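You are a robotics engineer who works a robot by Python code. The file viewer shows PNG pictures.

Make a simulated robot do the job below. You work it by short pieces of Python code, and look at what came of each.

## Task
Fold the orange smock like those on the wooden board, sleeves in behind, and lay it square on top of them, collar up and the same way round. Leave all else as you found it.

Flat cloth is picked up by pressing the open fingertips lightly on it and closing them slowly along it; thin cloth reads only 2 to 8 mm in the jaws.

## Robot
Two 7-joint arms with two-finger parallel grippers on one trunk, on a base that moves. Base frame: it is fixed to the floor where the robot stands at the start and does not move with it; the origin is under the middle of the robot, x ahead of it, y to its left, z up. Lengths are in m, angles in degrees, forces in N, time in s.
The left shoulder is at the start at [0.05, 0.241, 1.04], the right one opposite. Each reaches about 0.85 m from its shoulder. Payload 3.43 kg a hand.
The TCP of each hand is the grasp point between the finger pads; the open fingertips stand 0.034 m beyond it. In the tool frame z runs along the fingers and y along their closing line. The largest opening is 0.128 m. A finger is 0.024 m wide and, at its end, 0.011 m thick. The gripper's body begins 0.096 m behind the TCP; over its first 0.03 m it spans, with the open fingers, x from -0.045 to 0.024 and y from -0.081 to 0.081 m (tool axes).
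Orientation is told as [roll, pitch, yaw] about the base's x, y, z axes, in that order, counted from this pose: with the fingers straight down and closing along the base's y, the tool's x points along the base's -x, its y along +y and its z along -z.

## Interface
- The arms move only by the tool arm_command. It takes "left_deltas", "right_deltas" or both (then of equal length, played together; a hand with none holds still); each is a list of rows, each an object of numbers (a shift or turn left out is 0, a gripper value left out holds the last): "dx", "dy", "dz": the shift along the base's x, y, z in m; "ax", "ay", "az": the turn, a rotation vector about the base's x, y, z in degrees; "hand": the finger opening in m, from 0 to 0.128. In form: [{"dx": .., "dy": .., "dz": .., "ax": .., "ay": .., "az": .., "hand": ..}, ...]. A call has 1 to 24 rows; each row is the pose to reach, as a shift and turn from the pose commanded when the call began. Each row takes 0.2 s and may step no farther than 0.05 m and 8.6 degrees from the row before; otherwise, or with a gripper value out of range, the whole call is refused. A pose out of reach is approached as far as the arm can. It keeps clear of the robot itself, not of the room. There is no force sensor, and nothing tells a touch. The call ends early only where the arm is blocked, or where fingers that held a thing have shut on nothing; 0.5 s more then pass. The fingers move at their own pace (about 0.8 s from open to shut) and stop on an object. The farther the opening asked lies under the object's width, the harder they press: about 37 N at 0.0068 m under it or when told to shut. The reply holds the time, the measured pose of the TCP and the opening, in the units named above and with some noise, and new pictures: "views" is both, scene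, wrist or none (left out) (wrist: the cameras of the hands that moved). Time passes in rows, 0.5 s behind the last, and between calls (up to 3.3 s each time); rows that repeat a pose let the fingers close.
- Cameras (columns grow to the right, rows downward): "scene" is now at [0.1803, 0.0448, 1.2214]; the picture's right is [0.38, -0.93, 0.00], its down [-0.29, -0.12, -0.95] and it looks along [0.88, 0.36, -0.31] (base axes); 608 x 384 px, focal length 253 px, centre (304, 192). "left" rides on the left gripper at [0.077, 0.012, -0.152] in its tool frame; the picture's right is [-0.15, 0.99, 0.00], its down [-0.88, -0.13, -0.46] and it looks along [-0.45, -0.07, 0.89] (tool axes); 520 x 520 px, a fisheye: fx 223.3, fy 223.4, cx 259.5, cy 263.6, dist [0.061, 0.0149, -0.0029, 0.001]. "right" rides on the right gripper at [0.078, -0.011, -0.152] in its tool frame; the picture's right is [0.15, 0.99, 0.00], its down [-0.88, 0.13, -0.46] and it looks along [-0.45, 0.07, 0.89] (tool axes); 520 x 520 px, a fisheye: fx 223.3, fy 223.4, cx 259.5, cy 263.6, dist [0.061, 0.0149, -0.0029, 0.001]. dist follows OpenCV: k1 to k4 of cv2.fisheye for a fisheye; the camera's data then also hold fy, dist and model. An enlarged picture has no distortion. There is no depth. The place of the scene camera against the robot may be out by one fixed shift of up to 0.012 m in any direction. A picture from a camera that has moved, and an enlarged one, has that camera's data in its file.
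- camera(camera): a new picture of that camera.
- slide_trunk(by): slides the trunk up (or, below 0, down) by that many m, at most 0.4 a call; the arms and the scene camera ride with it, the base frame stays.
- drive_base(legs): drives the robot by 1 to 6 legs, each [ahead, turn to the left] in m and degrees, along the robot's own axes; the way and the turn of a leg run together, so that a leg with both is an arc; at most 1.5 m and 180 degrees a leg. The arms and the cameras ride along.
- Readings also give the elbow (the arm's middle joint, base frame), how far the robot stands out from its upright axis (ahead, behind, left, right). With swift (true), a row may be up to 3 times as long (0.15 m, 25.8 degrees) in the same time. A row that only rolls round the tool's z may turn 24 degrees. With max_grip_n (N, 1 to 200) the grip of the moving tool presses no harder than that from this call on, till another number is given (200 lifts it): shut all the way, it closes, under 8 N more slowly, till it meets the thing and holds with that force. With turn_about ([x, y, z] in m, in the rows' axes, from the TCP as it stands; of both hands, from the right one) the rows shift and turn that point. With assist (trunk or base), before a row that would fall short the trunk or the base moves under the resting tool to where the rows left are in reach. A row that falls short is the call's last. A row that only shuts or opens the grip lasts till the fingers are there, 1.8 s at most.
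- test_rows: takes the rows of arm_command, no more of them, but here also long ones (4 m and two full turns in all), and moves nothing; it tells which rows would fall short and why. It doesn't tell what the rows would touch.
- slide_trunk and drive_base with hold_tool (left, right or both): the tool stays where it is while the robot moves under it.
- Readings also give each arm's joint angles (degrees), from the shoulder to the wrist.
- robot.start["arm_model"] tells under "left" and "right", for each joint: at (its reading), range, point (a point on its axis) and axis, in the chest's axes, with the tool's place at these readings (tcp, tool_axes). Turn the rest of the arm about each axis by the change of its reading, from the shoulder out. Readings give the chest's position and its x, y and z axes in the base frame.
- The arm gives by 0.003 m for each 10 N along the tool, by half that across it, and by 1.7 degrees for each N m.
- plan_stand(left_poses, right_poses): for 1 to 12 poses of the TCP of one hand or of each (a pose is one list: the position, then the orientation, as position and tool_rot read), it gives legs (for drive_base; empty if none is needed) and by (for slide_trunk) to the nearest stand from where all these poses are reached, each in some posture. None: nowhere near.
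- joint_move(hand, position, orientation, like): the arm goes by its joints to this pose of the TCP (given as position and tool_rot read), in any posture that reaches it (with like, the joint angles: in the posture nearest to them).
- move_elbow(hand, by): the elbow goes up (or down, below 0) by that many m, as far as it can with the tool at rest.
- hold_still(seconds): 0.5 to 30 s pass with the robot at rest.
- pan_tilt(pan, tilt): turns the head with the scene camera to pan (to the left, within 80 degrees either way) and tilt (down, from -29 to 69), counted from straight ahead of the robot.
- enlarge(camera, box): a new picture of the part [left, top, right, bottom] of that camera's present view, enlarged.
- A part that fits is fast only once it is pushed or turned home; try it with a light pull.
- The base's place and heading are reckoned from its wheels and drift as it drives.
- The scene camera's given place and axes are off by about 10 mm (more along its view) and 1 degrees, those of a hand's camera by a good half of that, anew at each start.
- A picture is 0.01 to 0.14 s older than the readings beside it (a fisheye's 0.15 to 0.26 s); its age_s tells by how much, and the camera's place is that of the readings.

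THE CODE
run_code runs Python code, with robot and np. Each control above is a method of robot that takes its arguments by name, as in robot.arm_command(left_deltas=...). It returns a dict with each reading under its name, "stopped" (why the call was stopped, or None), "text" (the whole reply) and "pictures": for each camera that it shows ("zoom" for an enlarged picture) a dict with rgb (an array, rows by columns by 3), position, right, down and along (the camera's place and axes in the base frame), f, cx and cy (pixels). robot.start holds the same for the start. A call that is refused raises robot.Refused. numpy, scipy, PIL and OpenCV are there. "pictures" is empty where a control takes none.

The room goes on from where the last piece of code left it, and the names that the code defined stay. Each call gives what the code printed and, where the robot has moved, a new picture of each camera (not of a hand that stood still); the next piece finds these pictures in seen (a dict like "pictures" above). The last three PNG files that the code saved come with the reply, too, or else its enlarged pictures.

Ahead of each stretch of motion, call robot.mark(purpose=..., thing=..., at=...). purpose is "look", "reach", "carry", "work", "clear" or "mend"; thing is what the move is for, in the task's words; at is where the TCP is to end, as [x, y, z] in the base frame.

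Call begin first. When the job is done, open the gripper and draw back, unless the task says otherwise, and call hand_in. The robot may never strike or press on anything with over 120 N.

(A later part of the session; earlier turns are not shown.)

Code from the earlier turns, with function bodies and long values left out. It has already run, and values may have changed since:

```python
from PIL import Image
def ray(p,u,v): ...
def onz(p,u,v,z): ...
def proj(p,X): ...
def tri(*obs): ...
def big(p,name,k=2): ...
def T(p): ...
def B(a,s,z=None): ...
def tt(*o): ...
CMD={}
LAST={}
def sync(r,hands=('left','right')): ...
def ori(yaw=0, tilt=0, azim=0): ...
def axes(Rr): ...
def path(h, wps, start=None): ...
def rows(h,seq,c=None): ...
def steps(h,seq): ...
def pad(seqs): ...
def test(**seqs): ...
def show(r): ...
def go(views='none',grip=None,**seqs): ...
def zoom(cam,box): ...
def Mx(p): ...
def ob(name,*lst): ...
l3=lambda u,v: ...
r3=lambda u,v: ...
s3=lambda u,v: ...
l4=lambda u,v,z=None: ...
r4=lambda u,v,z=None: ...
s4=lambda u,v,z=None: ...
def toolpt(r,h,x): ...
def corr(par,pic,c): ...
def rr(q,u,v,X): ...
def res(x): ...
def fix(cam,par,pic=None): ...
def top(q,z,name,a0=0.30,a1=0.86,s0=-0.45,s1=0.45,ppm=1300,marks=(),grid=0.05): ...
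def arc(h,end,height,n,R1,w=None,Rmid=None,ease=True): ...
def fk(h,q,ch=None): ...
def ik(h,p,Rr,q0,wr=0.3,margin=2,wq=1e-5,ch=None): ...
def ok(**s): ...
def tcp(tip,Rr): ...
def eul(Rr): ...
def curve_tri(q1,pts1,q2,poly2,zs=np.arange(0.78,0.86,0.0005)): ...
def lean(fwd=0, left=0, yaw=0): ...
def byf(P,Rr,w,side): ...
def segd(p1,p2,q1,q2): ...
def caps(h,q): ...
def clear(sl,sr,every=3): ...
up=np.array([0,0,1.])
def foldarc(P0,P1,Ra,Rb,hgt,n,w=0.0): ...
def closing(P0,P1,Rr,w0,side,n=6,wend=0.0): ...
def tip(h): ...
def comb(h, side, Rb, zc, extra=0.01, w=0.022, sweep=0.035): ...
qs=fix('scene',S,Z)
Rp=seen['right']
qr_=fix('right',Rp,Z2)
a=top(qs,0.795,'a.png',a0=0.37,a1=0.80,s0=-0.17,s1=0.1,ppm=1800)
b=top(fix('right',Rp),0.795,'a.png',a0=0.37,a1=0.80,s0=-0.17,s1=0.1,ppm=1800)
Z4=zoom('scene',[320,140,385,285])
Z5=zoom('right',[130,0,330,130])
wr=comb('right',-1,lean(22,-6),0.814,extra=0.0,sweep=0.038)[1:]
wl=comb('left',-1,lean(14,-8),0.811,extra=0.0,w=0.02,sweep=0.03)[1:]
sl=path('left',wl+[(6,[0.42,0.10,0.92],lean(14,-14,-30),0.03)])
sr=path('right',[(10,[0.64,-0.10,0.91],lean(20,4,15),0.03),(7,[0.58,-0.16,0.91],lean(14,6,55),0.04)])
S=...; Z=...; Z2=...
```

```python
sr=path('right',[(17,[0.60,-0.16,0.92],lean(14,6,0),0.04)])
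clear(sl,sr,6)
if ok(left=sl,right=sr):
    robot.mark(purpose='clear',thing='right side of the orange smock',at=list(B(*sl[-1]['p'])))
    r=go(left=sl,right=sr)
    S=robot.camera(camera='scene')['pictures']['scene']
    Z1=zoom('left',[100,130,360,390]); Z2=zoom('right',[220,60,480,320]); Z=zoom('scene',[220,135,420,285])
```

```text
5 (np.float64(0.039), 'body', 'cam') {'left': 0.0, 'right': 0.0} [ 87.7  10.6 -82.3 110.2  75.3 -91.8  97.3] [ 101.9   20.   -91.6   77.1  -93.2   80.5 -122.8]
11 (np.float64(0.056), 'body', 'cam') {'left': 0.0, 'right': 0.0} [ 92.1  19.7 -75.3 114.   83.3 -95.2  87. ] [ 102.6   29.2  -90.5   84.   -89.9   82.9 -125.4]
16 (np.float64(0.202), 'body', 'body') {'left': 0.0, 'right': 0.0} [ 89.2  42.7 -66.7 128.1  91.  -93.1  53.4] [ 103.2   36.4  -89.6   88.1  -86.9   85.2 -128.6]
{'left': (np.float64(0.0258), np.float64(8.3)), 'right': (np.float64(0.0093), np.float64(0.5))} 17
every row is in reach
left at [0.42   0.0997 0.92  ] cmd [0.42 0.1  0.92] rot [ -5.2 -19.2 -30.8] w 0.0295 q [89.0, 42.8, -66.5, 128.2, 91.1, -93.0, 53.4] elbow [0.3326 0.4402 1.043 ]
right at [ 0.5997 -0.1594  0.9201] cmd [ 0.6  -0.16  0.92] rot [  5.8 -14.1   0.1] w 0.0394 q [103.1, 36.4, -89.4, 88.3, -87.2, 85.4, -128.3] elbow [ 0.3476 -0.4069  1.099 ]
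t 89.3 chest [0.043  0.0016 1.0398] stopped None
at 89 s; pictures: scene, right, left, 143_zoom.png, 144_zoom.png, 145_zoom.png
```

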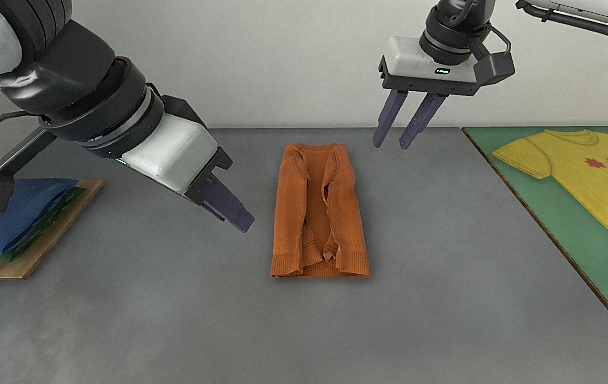

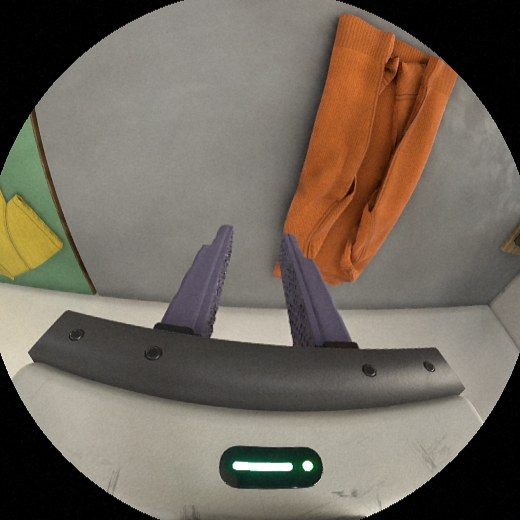

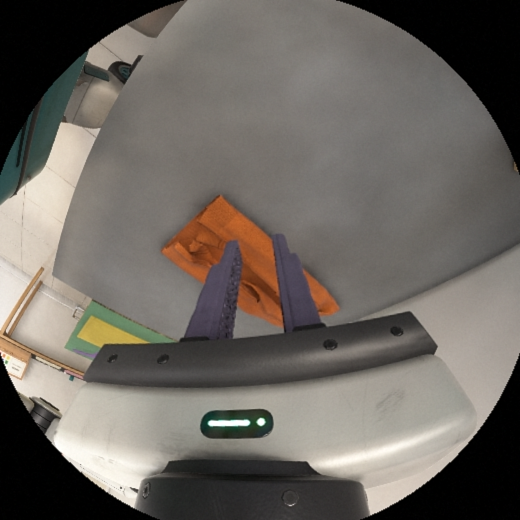

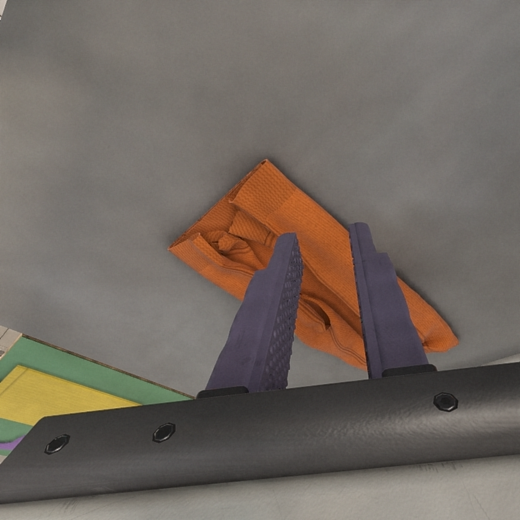

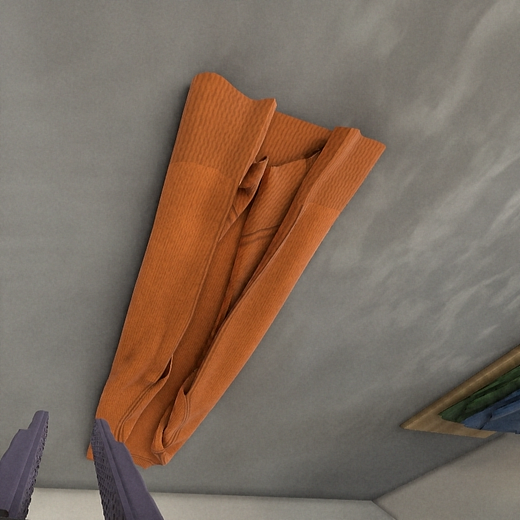

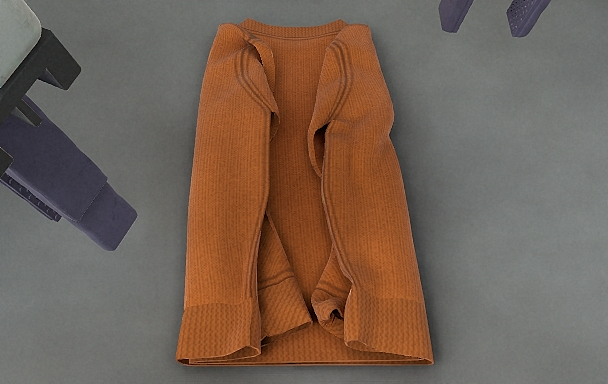

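```python
qs=fix('scene',S,Z); Rp=seen['right']; qr_=fix('right',Rp,Z2); Lp=seen['left']; qw=fix('left',Lp,Z1)
a=top(qs,0.789,'a.png',a0=0.37,a1=0.80,s0=-0.17,s1=0.1,ppm=1800); b=top(qr_,0.789,'a.png',a0=0.37,a1=0.80,s0=-0.17,s1=0.1,ppm=1800)
Image.fromarray(np.hstack([a,b])).save('a.png')
print('hemL',tt((qs,177,358),(qr_,385,146),(qw,267,159)),'hemR',tt((qs,434,362),(qr_,195,75),(qw,168,248)))
print('flapR',tt((qs,345,343),(qr_,275,99)),'flapL',tt((qs,260,350),(qr_,337,129)))
print('collar',tt((qs,249,20),(qr_,143,468)), 'shL',tt((qs,221,25),(qr_,164,464),(qw,457,345)))
Z4=zoom('scene',[262,225,378,290]); Image.fromarray(Z4['rgb']).save('b.png')
qr0=np.array(LAST['r']['right_joint angles']); ql0=np.array(LAST['r']['left_joint angles'])
for yaw in(90,97,105):
    q=np.array([100,40,-92,120,-90,85,165.]); print(yaw)
    for P,f in[([0.41,-0.077,0.85],0),([0.41,-0.077,0.78],0),([0.47,-0.077,0.87],0),([0.58,-0.077,0.90],5),([0.72,-0.077,0.82],25)]:
        Rr=lean(f,6,yaw); q,e,a_,_,pts=ik('right',tcp(P,Rr),Rr,q); print(q,e,a_,pts[3].round(2))
```

```text
hemL (array([0.3962, 0.0527, 0.7916]), array([0.002 , 0.0021, 0.0001])) hemR (array([ 0.3978, -0.1039,  0.789 ]), array([0.0016, 0.0013, 0.0007]))
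flapR (array([ 0.4011, -0.0502,  0.8013]), array([0.0035, 0.0035])) flapL (array([0.3995, 0.0029, 0.7976]), array([0.0011, 0.0011]))
collar (array([0.7689, 0.0196, 0.7796]), array([0.0016, 0.0016])) shL (array([0.7406, 0.0447, 0.7936]), array([0.002 , 0.0023, 0.0011]))
90
[ 113.3   34.1 -100.4  116.9  -70.4   78.3  170. ] 0.0 0.0 [ 0.34 -0.4   1.14]
[ 117.    29.7 -117.8  118.9  -73.8   61.7  170. ] 0.0 0.0 [ 0.34 -0.38  1.16]
[ 121.    28.7 -110.3  102.7  -62.    75.1  156.5] 0.0 0.0 [ 0.34 -0.37  1.18]
[ 117.8   20.7 -109.6   77.9  -63.    79.5  141.9] 0.0 0.0 [ 0.36 -0.33  1.17]
[ 107.2   14.8 -116.7   66.7  -81.2   56.   140.2] 0.0 0.0 [ 0.39 -0.3   1.12]
97
[101.4  34.7 -87.3 116.9 -76.7  88.  165.9] 0.0 0.0 [ 0.35 -0.4   1.09]
[ 94.5  35.  -93.2 118.9 -86.4  81.7 166.7] 0.0 0.0 [ 0.36 -0.4   1.06]
[101.8  31.2 -86.6 102.7 -76.1  91.3 155.7] 0.0 0.0 [ 0.36 -0.38  1.1 ]
[103.7  22.6 -87.4  77.9 -80.   92.5 139.2] 0.0 0.0 [ 0.38 -0.34  1.11]
[ 95.2  18.  -94.7  66.7 -99.6  68.3 133.1] 0.0 0.0 [ 0.39 -0.32  1.07]
105
[100.9  34.7 -86.7 116.9 -76.9  88.4 158. ] 0.0 0.0 [ 0.35 -0.4   1.09]
[ 93.9  35.1 -92.6 118.9 -86.7  82.2 158.7] 0.0 0.0 [ 0.36 -0.4   1.06]
[101.3  31.2 -86.  102.7 -76.5  91.7 147.8] 0.0 0.0 [ 0.36 -0.38  1.1 ]
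[103.3  22.6 -86.8  77.9 -80.4  92.8 131.3] 0.0 0.0 [ 0.38 -0.34  1.11]
[  94.9   18.1  -94.1   66.7 -100.    68.6  125.1] 0.0 0.0 [ 0.39 -0.32  1.06]
at 89 s; pictures: a.png, b.png
```

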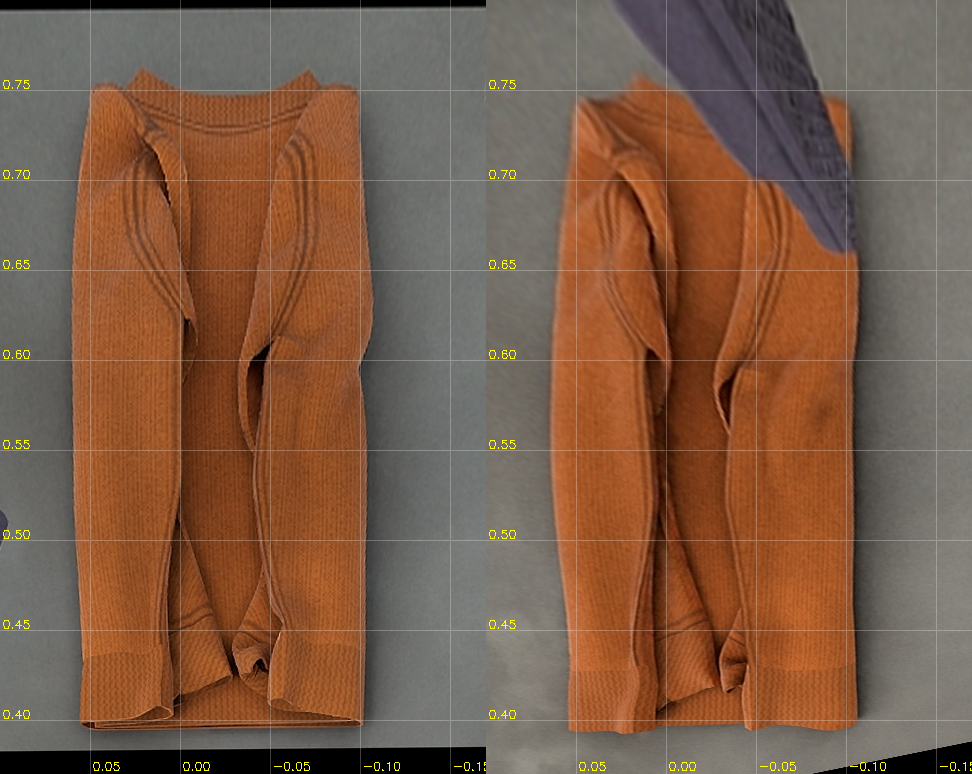

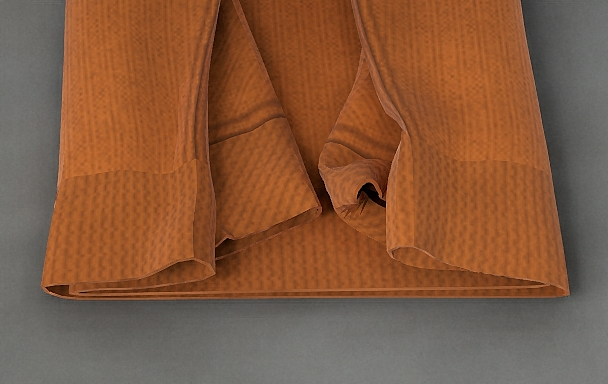

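```python
def RH(h,f): return lean(f,-6,-92) if h=='left' else lean(f,6,98)
SH={'left':0.024,'right':-0.075}
def sidefar(h): return 1 if axes(RH(h,0))[0,1]>0 else -1
hov={h:dict(p=byf([0.428,SH[h]+(0.01 if h=='left' else -0.012),0.86],RH(h,6),0.044,sidefar(h)),R=RH(h,6),w=0.04) for h in SH}
qh,e,a_,_,_=ik('right',hov['right']['p'],hov['right']['R'],[100,36,-90,118,-80,86,163]); print(qh,e,a_)
for t in np.linspace(0,1,7):
    q=qr0+(qh-qr0)*t; m=min((round(segd(a[1],a[2],b[1],b[2])-a[3]-b[3],3),a[0],b[0]) for a in caps('left',ql0) for b in caps('right',q)); print(fk('right',q)[0].round(3),m)
robot.mark(purpose='reach',thing='hem of the orange smock',at=list(B(*hov['right']['p'])))
r=robot.joint_move(hand='right',position=[float(v) for v in B(*hov['right']['p'])],orientation=eul(hov['right']['R']),like=[float(v) for v in qh]); LAST['r']=r
CMD['right']=dict(hov['right']); show(r)
W0=0.044; ZI=0.7855
def hem_app(h):
    sd=sidefar(h); P=np.array([0.432,SH[h],ZI]); Rr=RH(h,6)
    pre=[(9,hov[h]['p'],Rr,W0)] if h=='left' else [(9,hov[h]['p']-0.005*up,Rr,W0)]
    return path(h,pre+[(3,byf(P+0.025*up,Rr,W0,sd),None,None),(3,byf(P,Rr,W0,sd),None,None)])
def hem_close(h,n=11):
    sd=sidefar(h); out=[]
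    for k in range(1,n+1):
        f=k/n; w=W0*(1-f); we=max(w,0.006); Rr=RH(h,min(np.degrees(np.arcsin(0.0056/(we+0.008))),21))
        out.append(dict(p=byf([0.432-0.004*f,SH[h],ZI],Rr,we,sd),R=Rr,w=w))
    return out+[out[-1]]
ap={h:hem_app(h) for h in SH}; cl={h:hem_close(h) for h in SH}
fo={h:foldarc([0.426,SH[h],0.786],[0.720,SH[h]+0.001,0.820],RH(h,21),RH(h,19),0.118,22) for h in SH}
clear(ap['left']+cl['left']+fo['left'],ap['right']+cl['right']+fo['right'],4)
ok(left=ap['left']+cl['left']+fo['left'],right=ap['right']+cl['right']+fo['right'])
```

```text
[104.   38.3 -87.4 124.1 -80.1  86.7 168.2] 0.0 0.0
[ 0.599 -0.159  0.92 ] (np.float64(0.202), 'body', 'body')
[ 0.57  -0.139  0.917] (np.float64(0.132), 'body', 'cam')
[ 0.539 -0.122  0.913] (np.float64(0.11), 'body', 'cam')
[ 0.506 -0.109  0.908] (np.float64(0.103), 'body', 'body')
[ 0.472 -0.1    0.903] (np.float64(0.071), 'body', 'body')
[ 0.438 -0.095  0.897] (np.float64(0.077), 'body', 'body')
[ 0.403 -0.094  0.891] (np.float64(0.096), 'body', 'body')
left at [0.42   0.1001 0.9199] cmd [0.42 0.1  0.92] rot [ -5.2 -19.1 -30.7] w 0.0295 q [88.9, 42.8, -66.6, 128.3, 90.9, -93.0, 53.5] elbow [0.3326 0.4402 1.044 ]
right at [ 0.4032 -0.0936  0.8913] cmd [ 0.4028 -0.0936  0.891 ] rot [-6.7 -5.  98.5] w 0.0394 q [103.5, 38.2, -86.9, 124.0, -80.3, 87.1, 168.3] elbow [ 0.3421 -0.4152  1.102 ]
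t 95.6 chest [0.043  0.0016 1.0406] stopped None
3 (np.float64(0.076), 'body', 'body') {'left': 0.0, 'right': 0.0} [ 90.3  33.7 -68.9 123.9  92.8 -96.   31.3] [103.5  38.3 -86.9 124.1 -80.5  87.  168.2]
7 (np.float64(0.061), 'body', 'body') {'left': 0.0, 'right': 0.0} [ 90.4  26.  -72.5 119.2  92.2 -98.3   7.4] [103.   38.3 -87.1 124.3 -81.   86.9 168.3]
11 (np.float64(0.026), 'body', 'body') {'left': 0.0, 'right': 0.0} [ 85.7  23.5 -78.9 118.1  84.5 -94.5   1.2] [103.5  35.7 -96.9 124.3 -86.2  78.5 170. ]
15 (np.float64(0.025), 'body', 'body') {'left': 0.0, 'right': 0.0} [ 83.3  23.9 -81.5 118.8  80.3 -92.4   1.2] [ 82.4  35.4 -80.1 125.  -98.5  91.8 170. ]
19 (np.float64(0.024), 'body', 'body') {'left': 0.0, 'right': 0.0} [ 83.7  23.9 -82.4 120.5  77.  -92.2   2.6] [  75.8   34.1  -73.8  126.7 -104.9   97.3  170. ]
23 (np.float64(0.023), 'body', 'body') {'left': 0.0, 'right': 0.0} [ 84.2  23.3 -85.8 127.6  65.6 -93.4   9.4] [  63.8   31.   -66.   134.2 -122.   106.9  170. ]
27 (np.float64(0.022), 'body', 'body') {'left': 0.0, 'right': 0.0} [ 85.6  23.1 -84.4 127.7  67.3 -94.4   9.3] [  64.6   30.   -64.   134.2 -120.6  108.9  170. ]
31 (np.float64(0.022), 'body', 'body') {'left': 0.0, 'right': 0.0} [ 91.1  23.  -77.6 121.7  76.2 -97.    3.1] [  71.9   27.4  -57.4  127.8 -111.5  112.8  167. ]
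35 (np.float64(0.022), 'body', 'body') {'left': 0.0, 'right': 0.0} [ 95.6  21.2 -74.  104.1  80.2 -97.4 -12. ] [  79.8   24.2  -54.7  109.6 -109.5  112.   154.2]
39 (np.float64(0.022), 'body', 'body') {'left': 0.0, 'right': 0.0} [ 96.9  15.  -75.3  79.   78.4 -93.2 -30.3] [  84.9   18.8  -57.4   84.6 -113.6  104.7  137.2]
43 (np.float64(0.023), 'body', 'body') {'left': 0.0, 'right': 0.0} [ 94.5   7.3 -77.6  56.8  76.  -86.  -44.2] [  85.4   12.6  -60.6   63.5 -117.4   94.9  124.8]
47 (np.float64(0.022), 'body', 'body') {'left': 0.0, 'right': 0.0} [ 90.2   3.9 -79.4  48.2  74.3 -80.1 -49.1] [  82.1   10.1  -62.5   55.7 -119.4   88.   120.5]
48 (np.float64(0.022), 'body', 'body') {'left': 0.0, 'right': 0.0} [ 89.3   3.9 -79.7  48.1  73.9 -79.2 -49. ] [  81.1   10.2  -62.9   55.7 -119.8   87.   120.5]
{'left': (np.float64(0.0255), np.float64(6.8)), 'right': (np.float64(0.0255), np.float64(4.2))} 49
every row is in reach
at 96 s; pictures: scene, right
```

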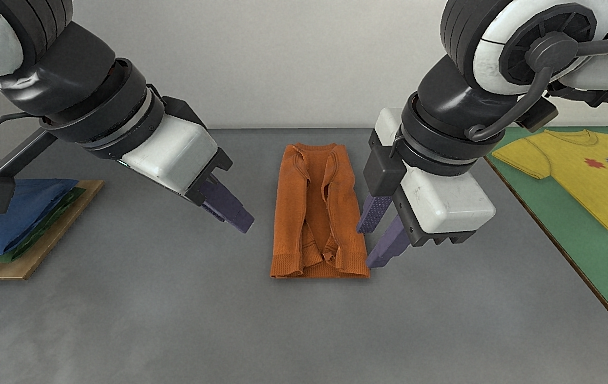

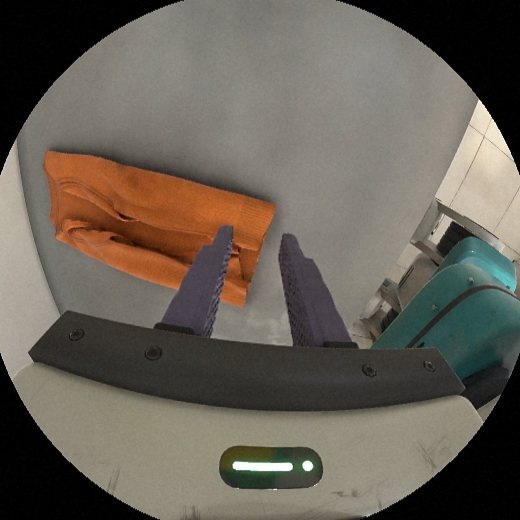

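```python
def RH(h,f): return lean(f,-6,-88) if h=='left' else lean(f,6,101)
def hem_close(h,n=11):
    sd=sidefar(h); out=[]
    for k in range(1,n+1):
        f=k/n; w=W0*(1-f); we=max(w,0.006); Rr=RH(h,min(np.degrees(np.arcsin(0.0056/(we+0.008))),17))
        out.append(dict(p=byf([0.432-0.004*f,SH[h],ZI],Rr,we,sd),R=Rr,w=w))
    return out+[out[-1]]
ap={h:hem_app(h) for h in SH}; cl={h:hem_close(h) for h in SH}
fo={h:foldarc([0.426,SH[h],0.786],[0.720,SH[h]+0.001,0.820],RH(h,17),RH(h,19),0.118,22) for h in SH}
clear(ap['left']+cl['left']+fo['left'],ap['right']+cl['right']+fo['right'],9)
if ok(left=ap['left']+cl['left']+fo['left'],right=ap['right']+cl['right']+fo['right']):
    robot.mark(purpose='reach',thing='hem of the orange smock',at=list(B(*ap['left'][-1]['p'])))
    r=go(**ap)
    Z1=zoom('left',[170,150,350,330]); Z2=zoom('right',[170,150,350,330]); Z=zoom('scene',[262,225,378,295])
```

```text
8 (np.float64(0.049), 'body', 'body') {'left': 0.0, 'right': 0.0} [ 90.4  24.4 -73.6 118.2  91.8 -98.8   5.2] [102.9  38.3 -87.2 124.4 -81.1  86.8 165.4]
17 (np.float64(0.025), 'body', 'body') {'left': 0.0, 'right': 0.0} [ 83.4  23.7 -81.7 119.2  78.9 -92.4   5.7] [ 95.7  36.  -94.  125.6 -94.7  80.7 168.7]
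26 (np.float64(0.023), 'body', 'body') {'left': 0.0, 'right': 0.0} [ 84.1  23.6 -84.3 124.9  69.7 -92.8  10.7] [  75.2   34.1  -75.2  131.3 -112.7   97.7  170. ]
35 (np.float64(0.023), 'body', 'body') {'left': 0.0, 'right': 0.0} [ 95.5  20.6 -73.6 101.6  82.2 -98.   -9.6] [  89.    28.2  -65.4  107.  -100.2  103.4  152.7]
44 (np.float64(0.023), 'body', 'body') {'left': 0.0, 'right': 0.0} [ 93.9   5.4 -78.5  51.9  76.5 -84.3 -43. ] [  90.    13.2  -71.7   59.1 -108.2   88.   121.6]
48 (np.float64(0.023), 'body', 'body') {'left': 0.0, 'right': 0.0} [ 89.5   4.  -80.3  48.1  74.5 -78.9 -45. ] [  85.8   12.   -73.5   55.7 -110.4   82.3  119.7]
{'left': (np.float64(0.0254), np.float64(6.4)), 'right': (np.float64(0.0254), np.float64(2.8))} 49
every row is in reach
left at [0.4068 0.0268 0.818 ] cmd [0.4066 0.0268 0.8169] rot [  5.9  -6.3 -88.7] w 0.044 q [83.4, 23.7, -81.1, 118.4, 81.2, -92.6, 5.0] elbow [0.3828 0.3498 1.008 ]
right at [ 0.4069 -0.0828  0.8186] cmd [ 0.407  -0.0827  0.8164] rot [ -7.3  -4.7 101.5] w 0.0425 q [95.5, 36.3, -93.1, 124.9, -92.3, 81.4, 167.8] elbow [ 0.3539 -0.4067  1.063 ]
t 99.1 chest [0.0426 0.0017 1.0387] stopped None
at 99 s; pictures: scene, right, left, 153_zoom.png, 154_zoom.png, 155_zoom.png
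```

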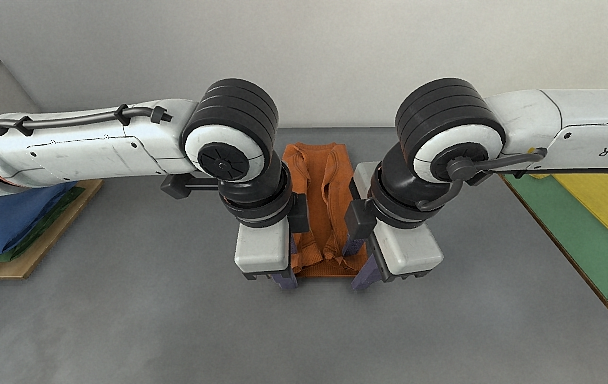

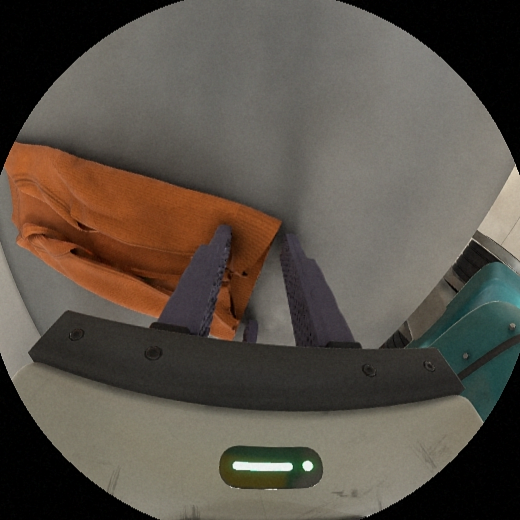

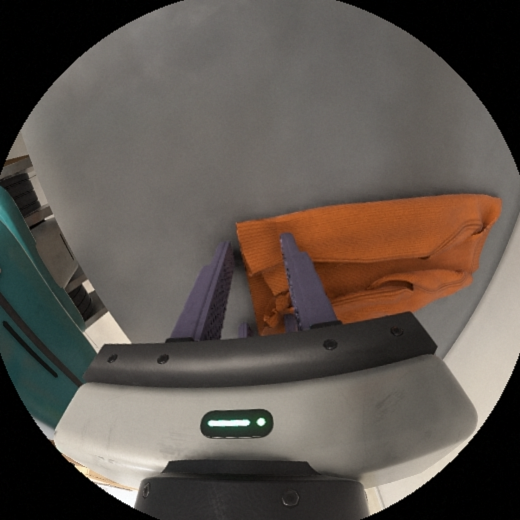

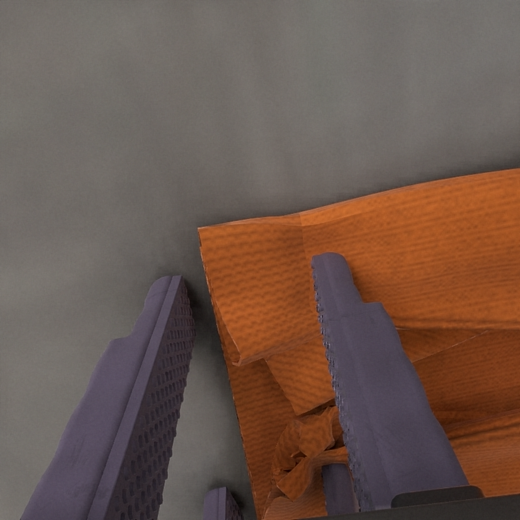

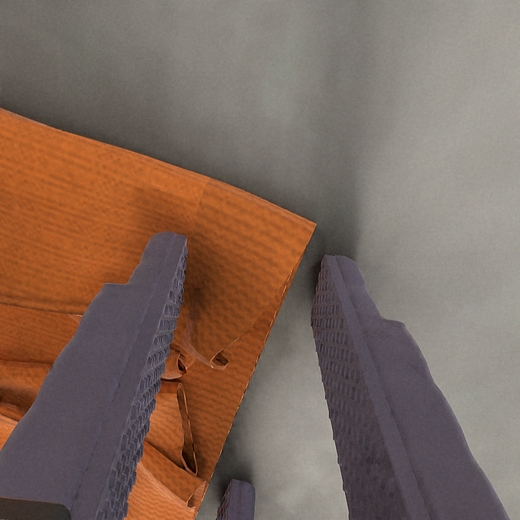

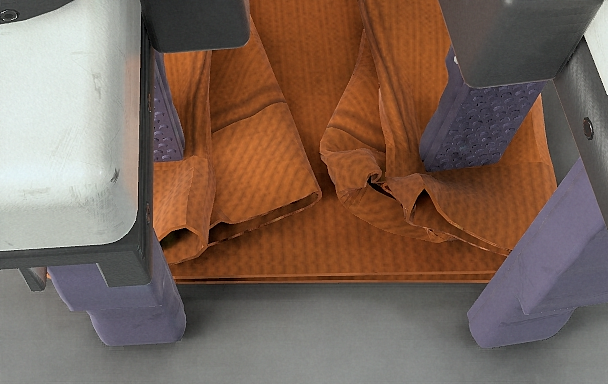

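```python
for h in cl:
    cl[h]=[dict(q,p=q['p']-(0.001 if h=='left' else 0.0003)*up) for q in cl[h]]
robot.mark(purpose='work',thing='hem of the orange smock',at=list(B(*cl['left'][-1]['p'])))
r=go(**cl)
Z1=zoom('left',[170,150,350,330]); Z2=zoom('right',[170,150,350,330]); Z=zoom('scene',[262,215,378,285])
```

```text
left at [0.4155 0.0271 0.8174] cmd [0.4152 0.0274 0.816 ] rot [ 16.9  -6.2 -90. ] w 0.0047 q [84.8, 23.6, -84.8, 124.8, 70.2, -92.3, 10.6] elbow [0.3841 0.3492 1.015 ]
right at [ 0.4154 -0.0784  0.8185] cmd [ 0.4153 -0.0791  0.8166] rot [-18.2  -2.4 102.3] w 0.0047 q [81.6, 35.1, -81.2, 131.5, -110.2, 92.8, 172.2] elbow [ 0.3555 -0.4021  1.004 ]
t 102.4 chest [0.0426 0.0017 1.0396] stopped None
at 102 s; pictures: scene, right, left, 158_zoom.png, 159_zoom.png, 160_zoom.png
```

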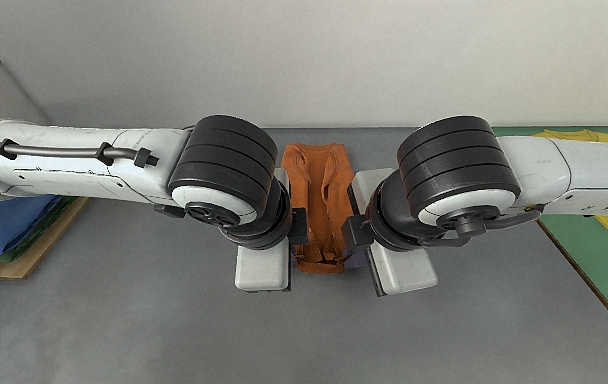

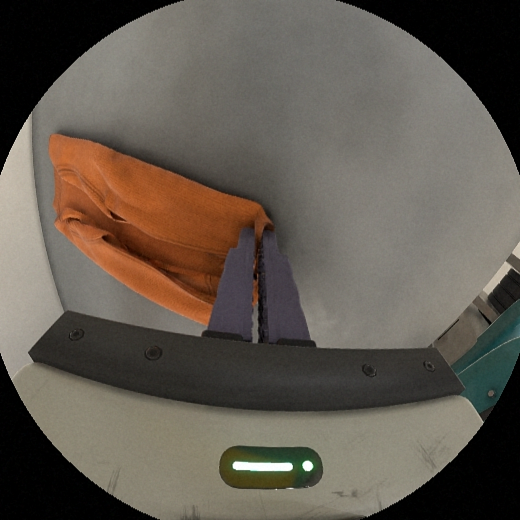

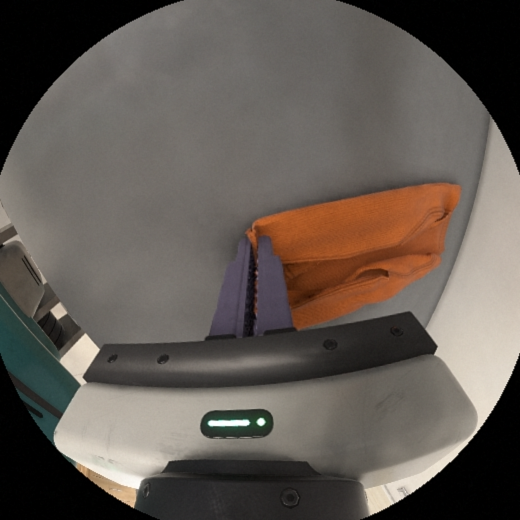

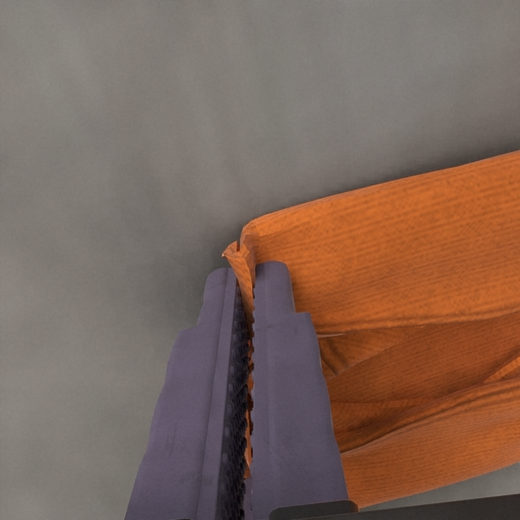

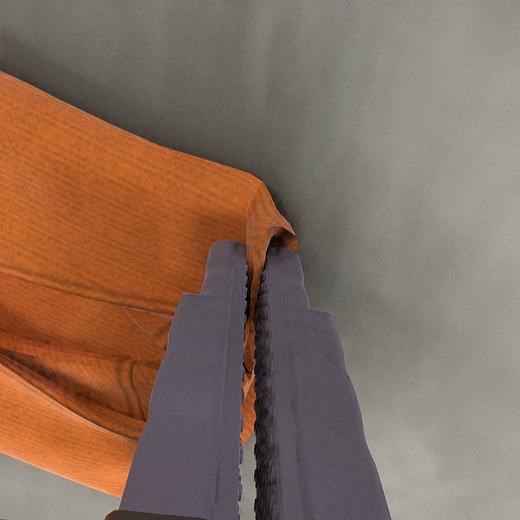

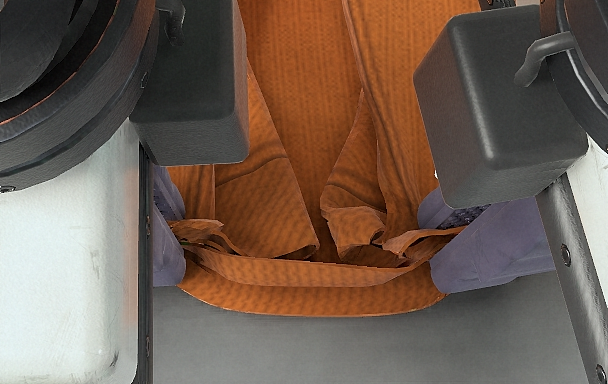

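```python
fo={h:foldarc(tip(h)+0.002*up,[0.716,SH[h]+0.001,0.826],RH(h,17),RH(h,18),0.115,24) for h in SH}
if ok(**fo):
    robot.mark(purpose='work',thing='hem of the orange smock',at=list(B(*fo['left'][-1]['p'])))
    r=go(**fo)
    S=robot.camera(camera='scene')['pictures']['scene']
    Z1=zoom('left',[40,130,330,380]); Z2=zoom('right',[190,130,480,380]); Z=zoom('scene',[255,130,385,215])
```

```text
{'left': (np.float64(0.0232), np.float64(0.0)), 'right': (np.float64(0.0231), np.float64(0.0))} 24
every row is in reach
left at [0.7063 0.0284 0.8581] cmd [0.7056 0.0286 0.8582] rot [ 17.9  -6.3 -89.7] w 0.0047 q [90.0, 3.6, -79.8, 47.4, 75.1, -80.3, -45.2] elbow [0.404  0.2427 1.045 ]
right at [ 0.7057 -0.078   0.8582] cmd [ 0.7056 -0.0776  0.8582] rot [-18.7  -2.1 102.4] w 0.0047 q [88.5, 12.3, -77.8, 55.2, -105.6, 81.7, 120.0] elbow [ 0.4002 -0.2862  1.038 ]
t 107.6 chest [0.043  0.0016 1.0415] stopped None
at 108 s; pictures: scene, right, left, 165_zoom.png, 166_zoom.png, 167_zoom.png
```

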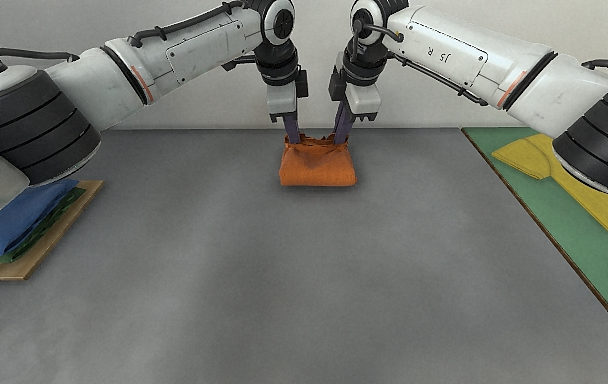

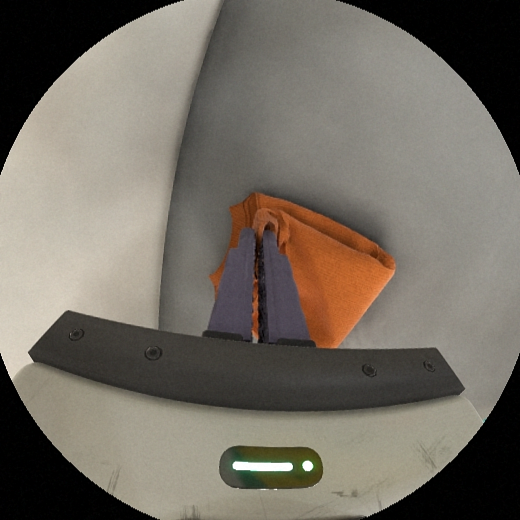

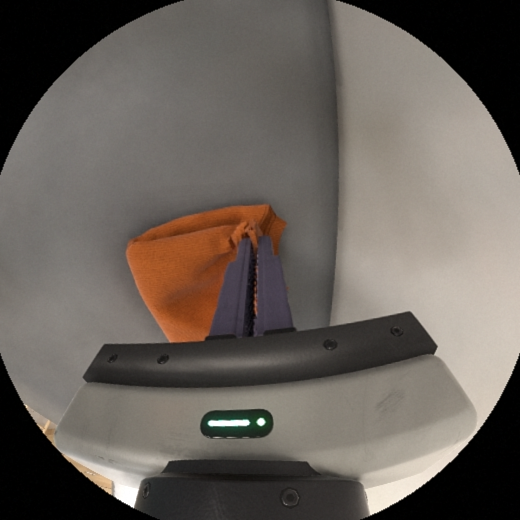

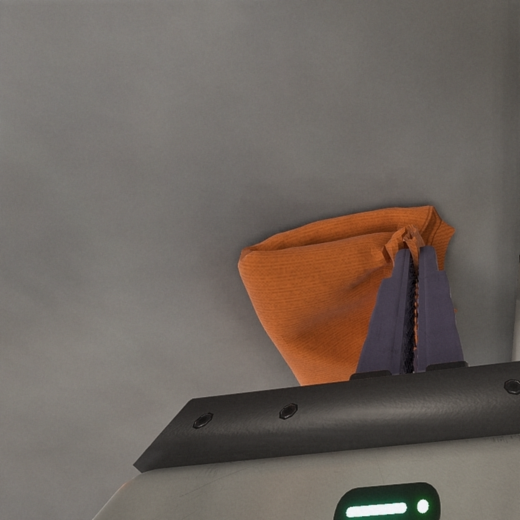

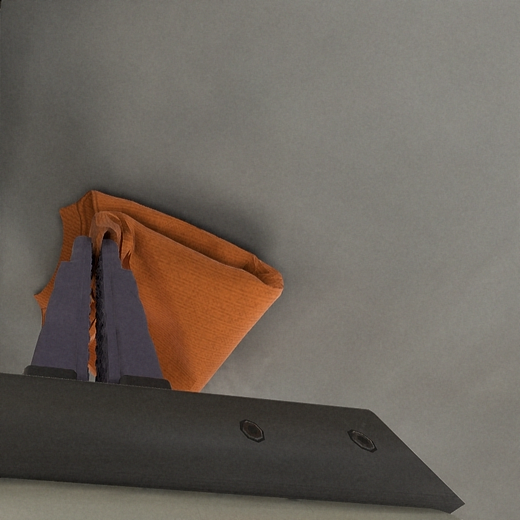

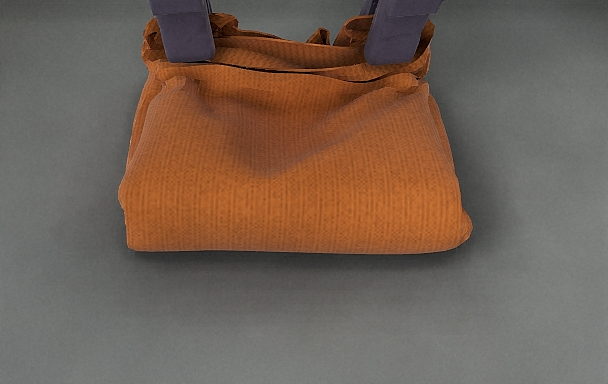

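```python
qs=fix('scene',S,Z); Rp=seen['right']; qr_=fix('right',Rp,Z2); Lp=seen['left']; qw=fix('left',Lp,Z1)
print('L collar',T(onz(qw,455,231,0.784)),'sh',T(onz(qw,431,207,0.792)),'fold',tt((qw,240,258),(qs,124,205)))
print('R collar',T(onz(qr_,59,211,0.784)),'sh',T(onz(qr_,92,192,0.792)),'fold',tt((qr_,283,283),(qs,466,215)))
print('collarL seen from right',T(onz(qr_,35,295,0.784)))
print([T(onz(qs,u,v,0.79)) for u,v in[(130,250),(300,253),(455,249)]])
Z4=zoom('left',[210,195,300,285]); Z5=zoom('right',[215,180,315,280]); Z6=zoom('scene',[275,120,360,165])
```

```text
L collar [0.7684 0.0194 0.784 ] sh [0.745  0.0494 0.792 ] fold (array([0.6054, 0.053 , 0.8152]), array([0.0003, 0.0003]))
R collar [ 0.7641 -0.0759  0.784 ] sh [ 0.7403 -0.1042  0.792 ] fold (array([ 0.6013, -0.106 ,  0.8125]), array([0.003, 0.003]))
collarL seen from right [0.764  0.0164 0.784 ]
[array([0.6018, 0.0518, 0.79  ]), array([ 0.6004, -0.0283,  0.79  ]), array([ 0.6036, -0.1015,  0.79  ])]
at 108 s; pictures: 169_zoom.png, 170_zoom.png, 171_zoom.png
```

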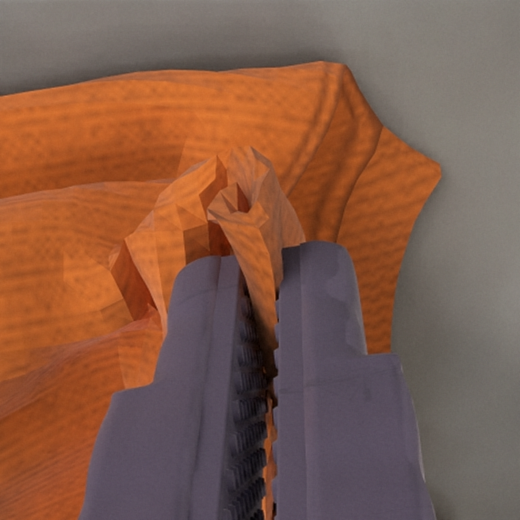

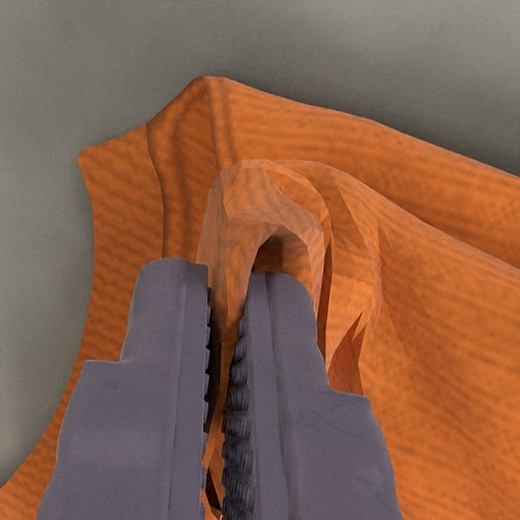

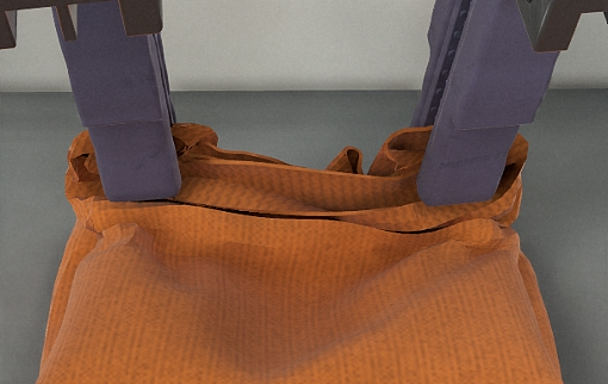

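```python
def hem_rel(h):
    sd=-sidefar(h); t=tip(h); o=np.array([t[0]-0.004,t[1],0.821]); Rb=RH(h,22); w=0.02; out=1 if h=='left' else -1
    wp=[(2,tcp(t-0.004*up,CMD[h]['R']),None,0.008),(3,byf(o,Rb,w,sd),Rb,w),(4,byf(o+[0.034,0,0],RH(h,27),w,sd),RH(h,27),None),(3,byf(o+[0.040,0.004*out,0.045],RH(h,29),w,sd),RH(h,29),None)]
    if h=='left': wp+=[(9,[0.57,0.075,0.93],lean(28,-6,-90),0.05)]
    else: wp+=[(9,[0.60,-0.22,0.94],lean(18,8,101),0.04)]
    return path(h,wp)
rl={h:hem_rel(h) for h in SH}
clear(rl['left'],rl['right'],4)
if ok(**rl):
    robot.mark(purpose='clear',thing='hem of the orange smock',at=list(B(*rl['left'][-1]['p'])))
    r=go(**rl)
    S=robot.camera(camera='scene')['pictures']['scene']
    Z1=zoom('left',[260,160,460,360]); Z2=zoom('right',[70,170,270,370]); Z=zoom('scene',[255,125,385,207])
```

```text
3 (np.float64(0.022), 'body', 'body') {'left': 0.0, 'right': 0.0} [ 89.4   5.7 -80.5  52.2  73.1 -78.4 -42.6] [  87.9   13.9  -78.2   59.2 -107.6   79.6  122.5]
7 (np.float64(0.023), 'body', 'body') {'left': 0.0, 'right': 0.0} [ 89.2   4.4 -81.4  48.8  70.1 -73.2 -43.9] [  87.6   12.7  -79.    56.2 -110.8   74.4  121.4]
11 (np.float64(0.029), 'body', 'body') {'left': 0.0, 'right': 0.0} [ 92.9   4.5 -80.4  48.4  70.  -74.  -44.9] [  91.3   12.7  -77.9   55.6 -110.9   75.3  120.4]
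15 (np.float64(0.078), 'body', 'body') {'left': 0.0, 'right': 0.0} [ 94.2  12.4 -79.9  64.5  70.5 -79.1 -38.2] [  93.3   19.5  -75.4   62.4 -105.4   82.7  119.4]
19 (np.float64(0.185), 'body', 'body') {'left': 0.0, 'right': 0.0} [ 94.8  26.1 -78.7  95.9  71.7 -87.1 -22.6] [ 92.8  39.1 -72.2  85.8 -97.6  90.8 123.4]
20 (np.float64(0.219), 'body', 'body') {'left': 0.0, 'right': 0.0} [ 95.   29.5 -78.1 104.3  72.5 -89.2 -18. ] [ 92.4  45.3 -71.   92.1 -95.   92.4 123.8]
{'left': (np.float64(0.0344), np.float64(1.3)), 'right': (np.float64(0.0378), np.float64(1.3))} 21
every row is in reach
left at [0.5699 0.0749 0.93  ] cmd [0.57  0.075 0.93 ] rot [ 28.2  -5.5 -92.6] w 0.0505 q [95.5, 29.7, -78.6, 104.5, 72.8, -88.8, -17.5] elbow [0.3702 0.3793 1.07  ]
right at [ 0.6    -0.2205  0.94  ] cmd [ 0.6  -0.22  0.94] rot [-19.5  -4.2 102.8] w 0.0403 q [91.4, 45.3, -69.7, 92.4, -95.7, 92.9, 124.0] elbow [ 0.3247 -0.4469  1.052 ]
t 112.5 chest [0.043  0.0016 1.0395] stopped None
at 113 s; pictures: scene, right, left, 175_zoom.png, 176_zoom.png, 177_zoom.png
```

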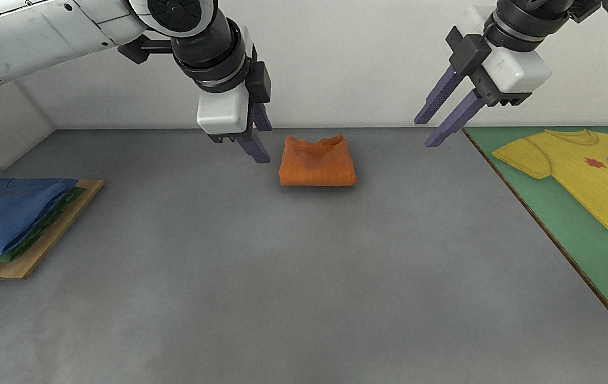

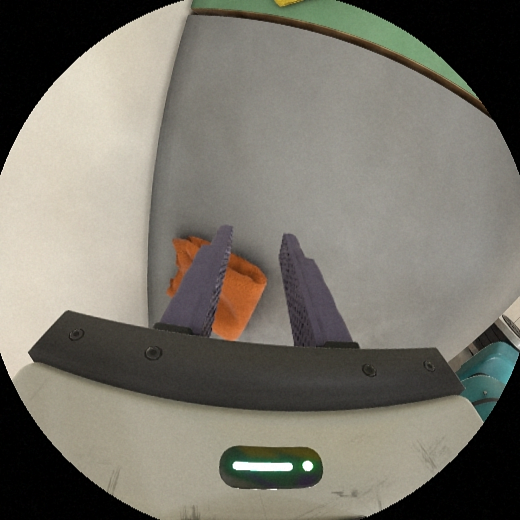

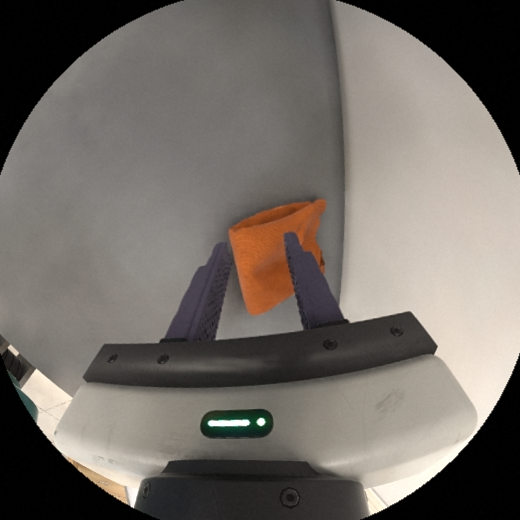

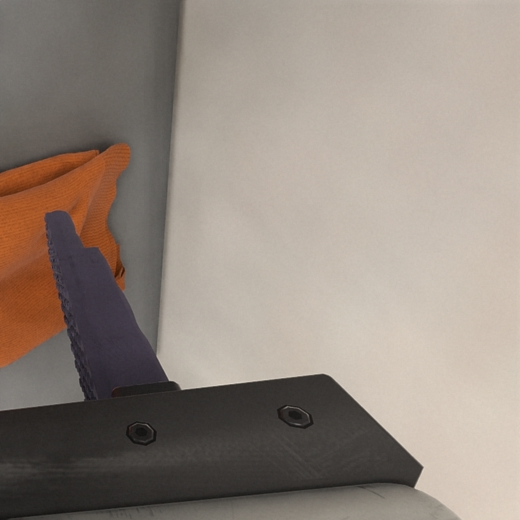

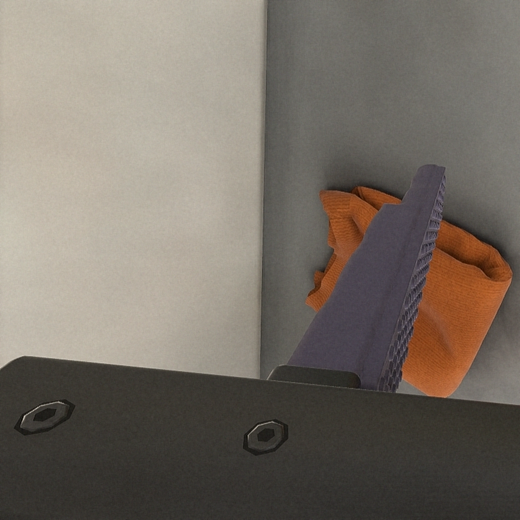

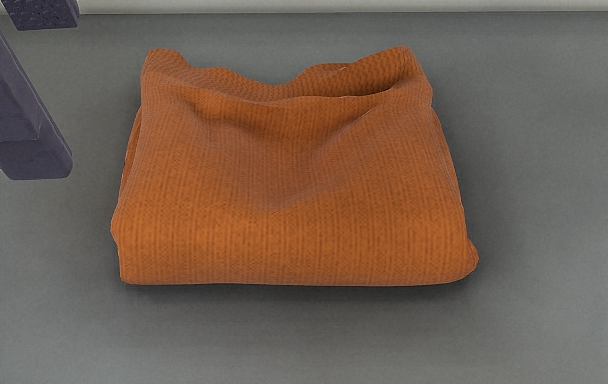

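```python
Lp=seen['left']; Rp=seen['right']
Z1=zoom('left',[215,185,345,325]); Z6=zoom('scene',[275,128,360,178])
qs=fix('scene',S,Z); qw=fix('left',Lp,Z1); qr_=fix('right',Rp,Z2)
print('hemR',tt((qs,405,48),(qr_,323,191)))
Z7=zoom('scene',[0,170,110,285])
```

```text
hemR (array([ 0.767 , -0.0912,  0.8033]), array([0.0026, 0.0026]))
at 113 s; pictures: 179_zoom.png, 180_zoom.png, 181_zoom.png
```

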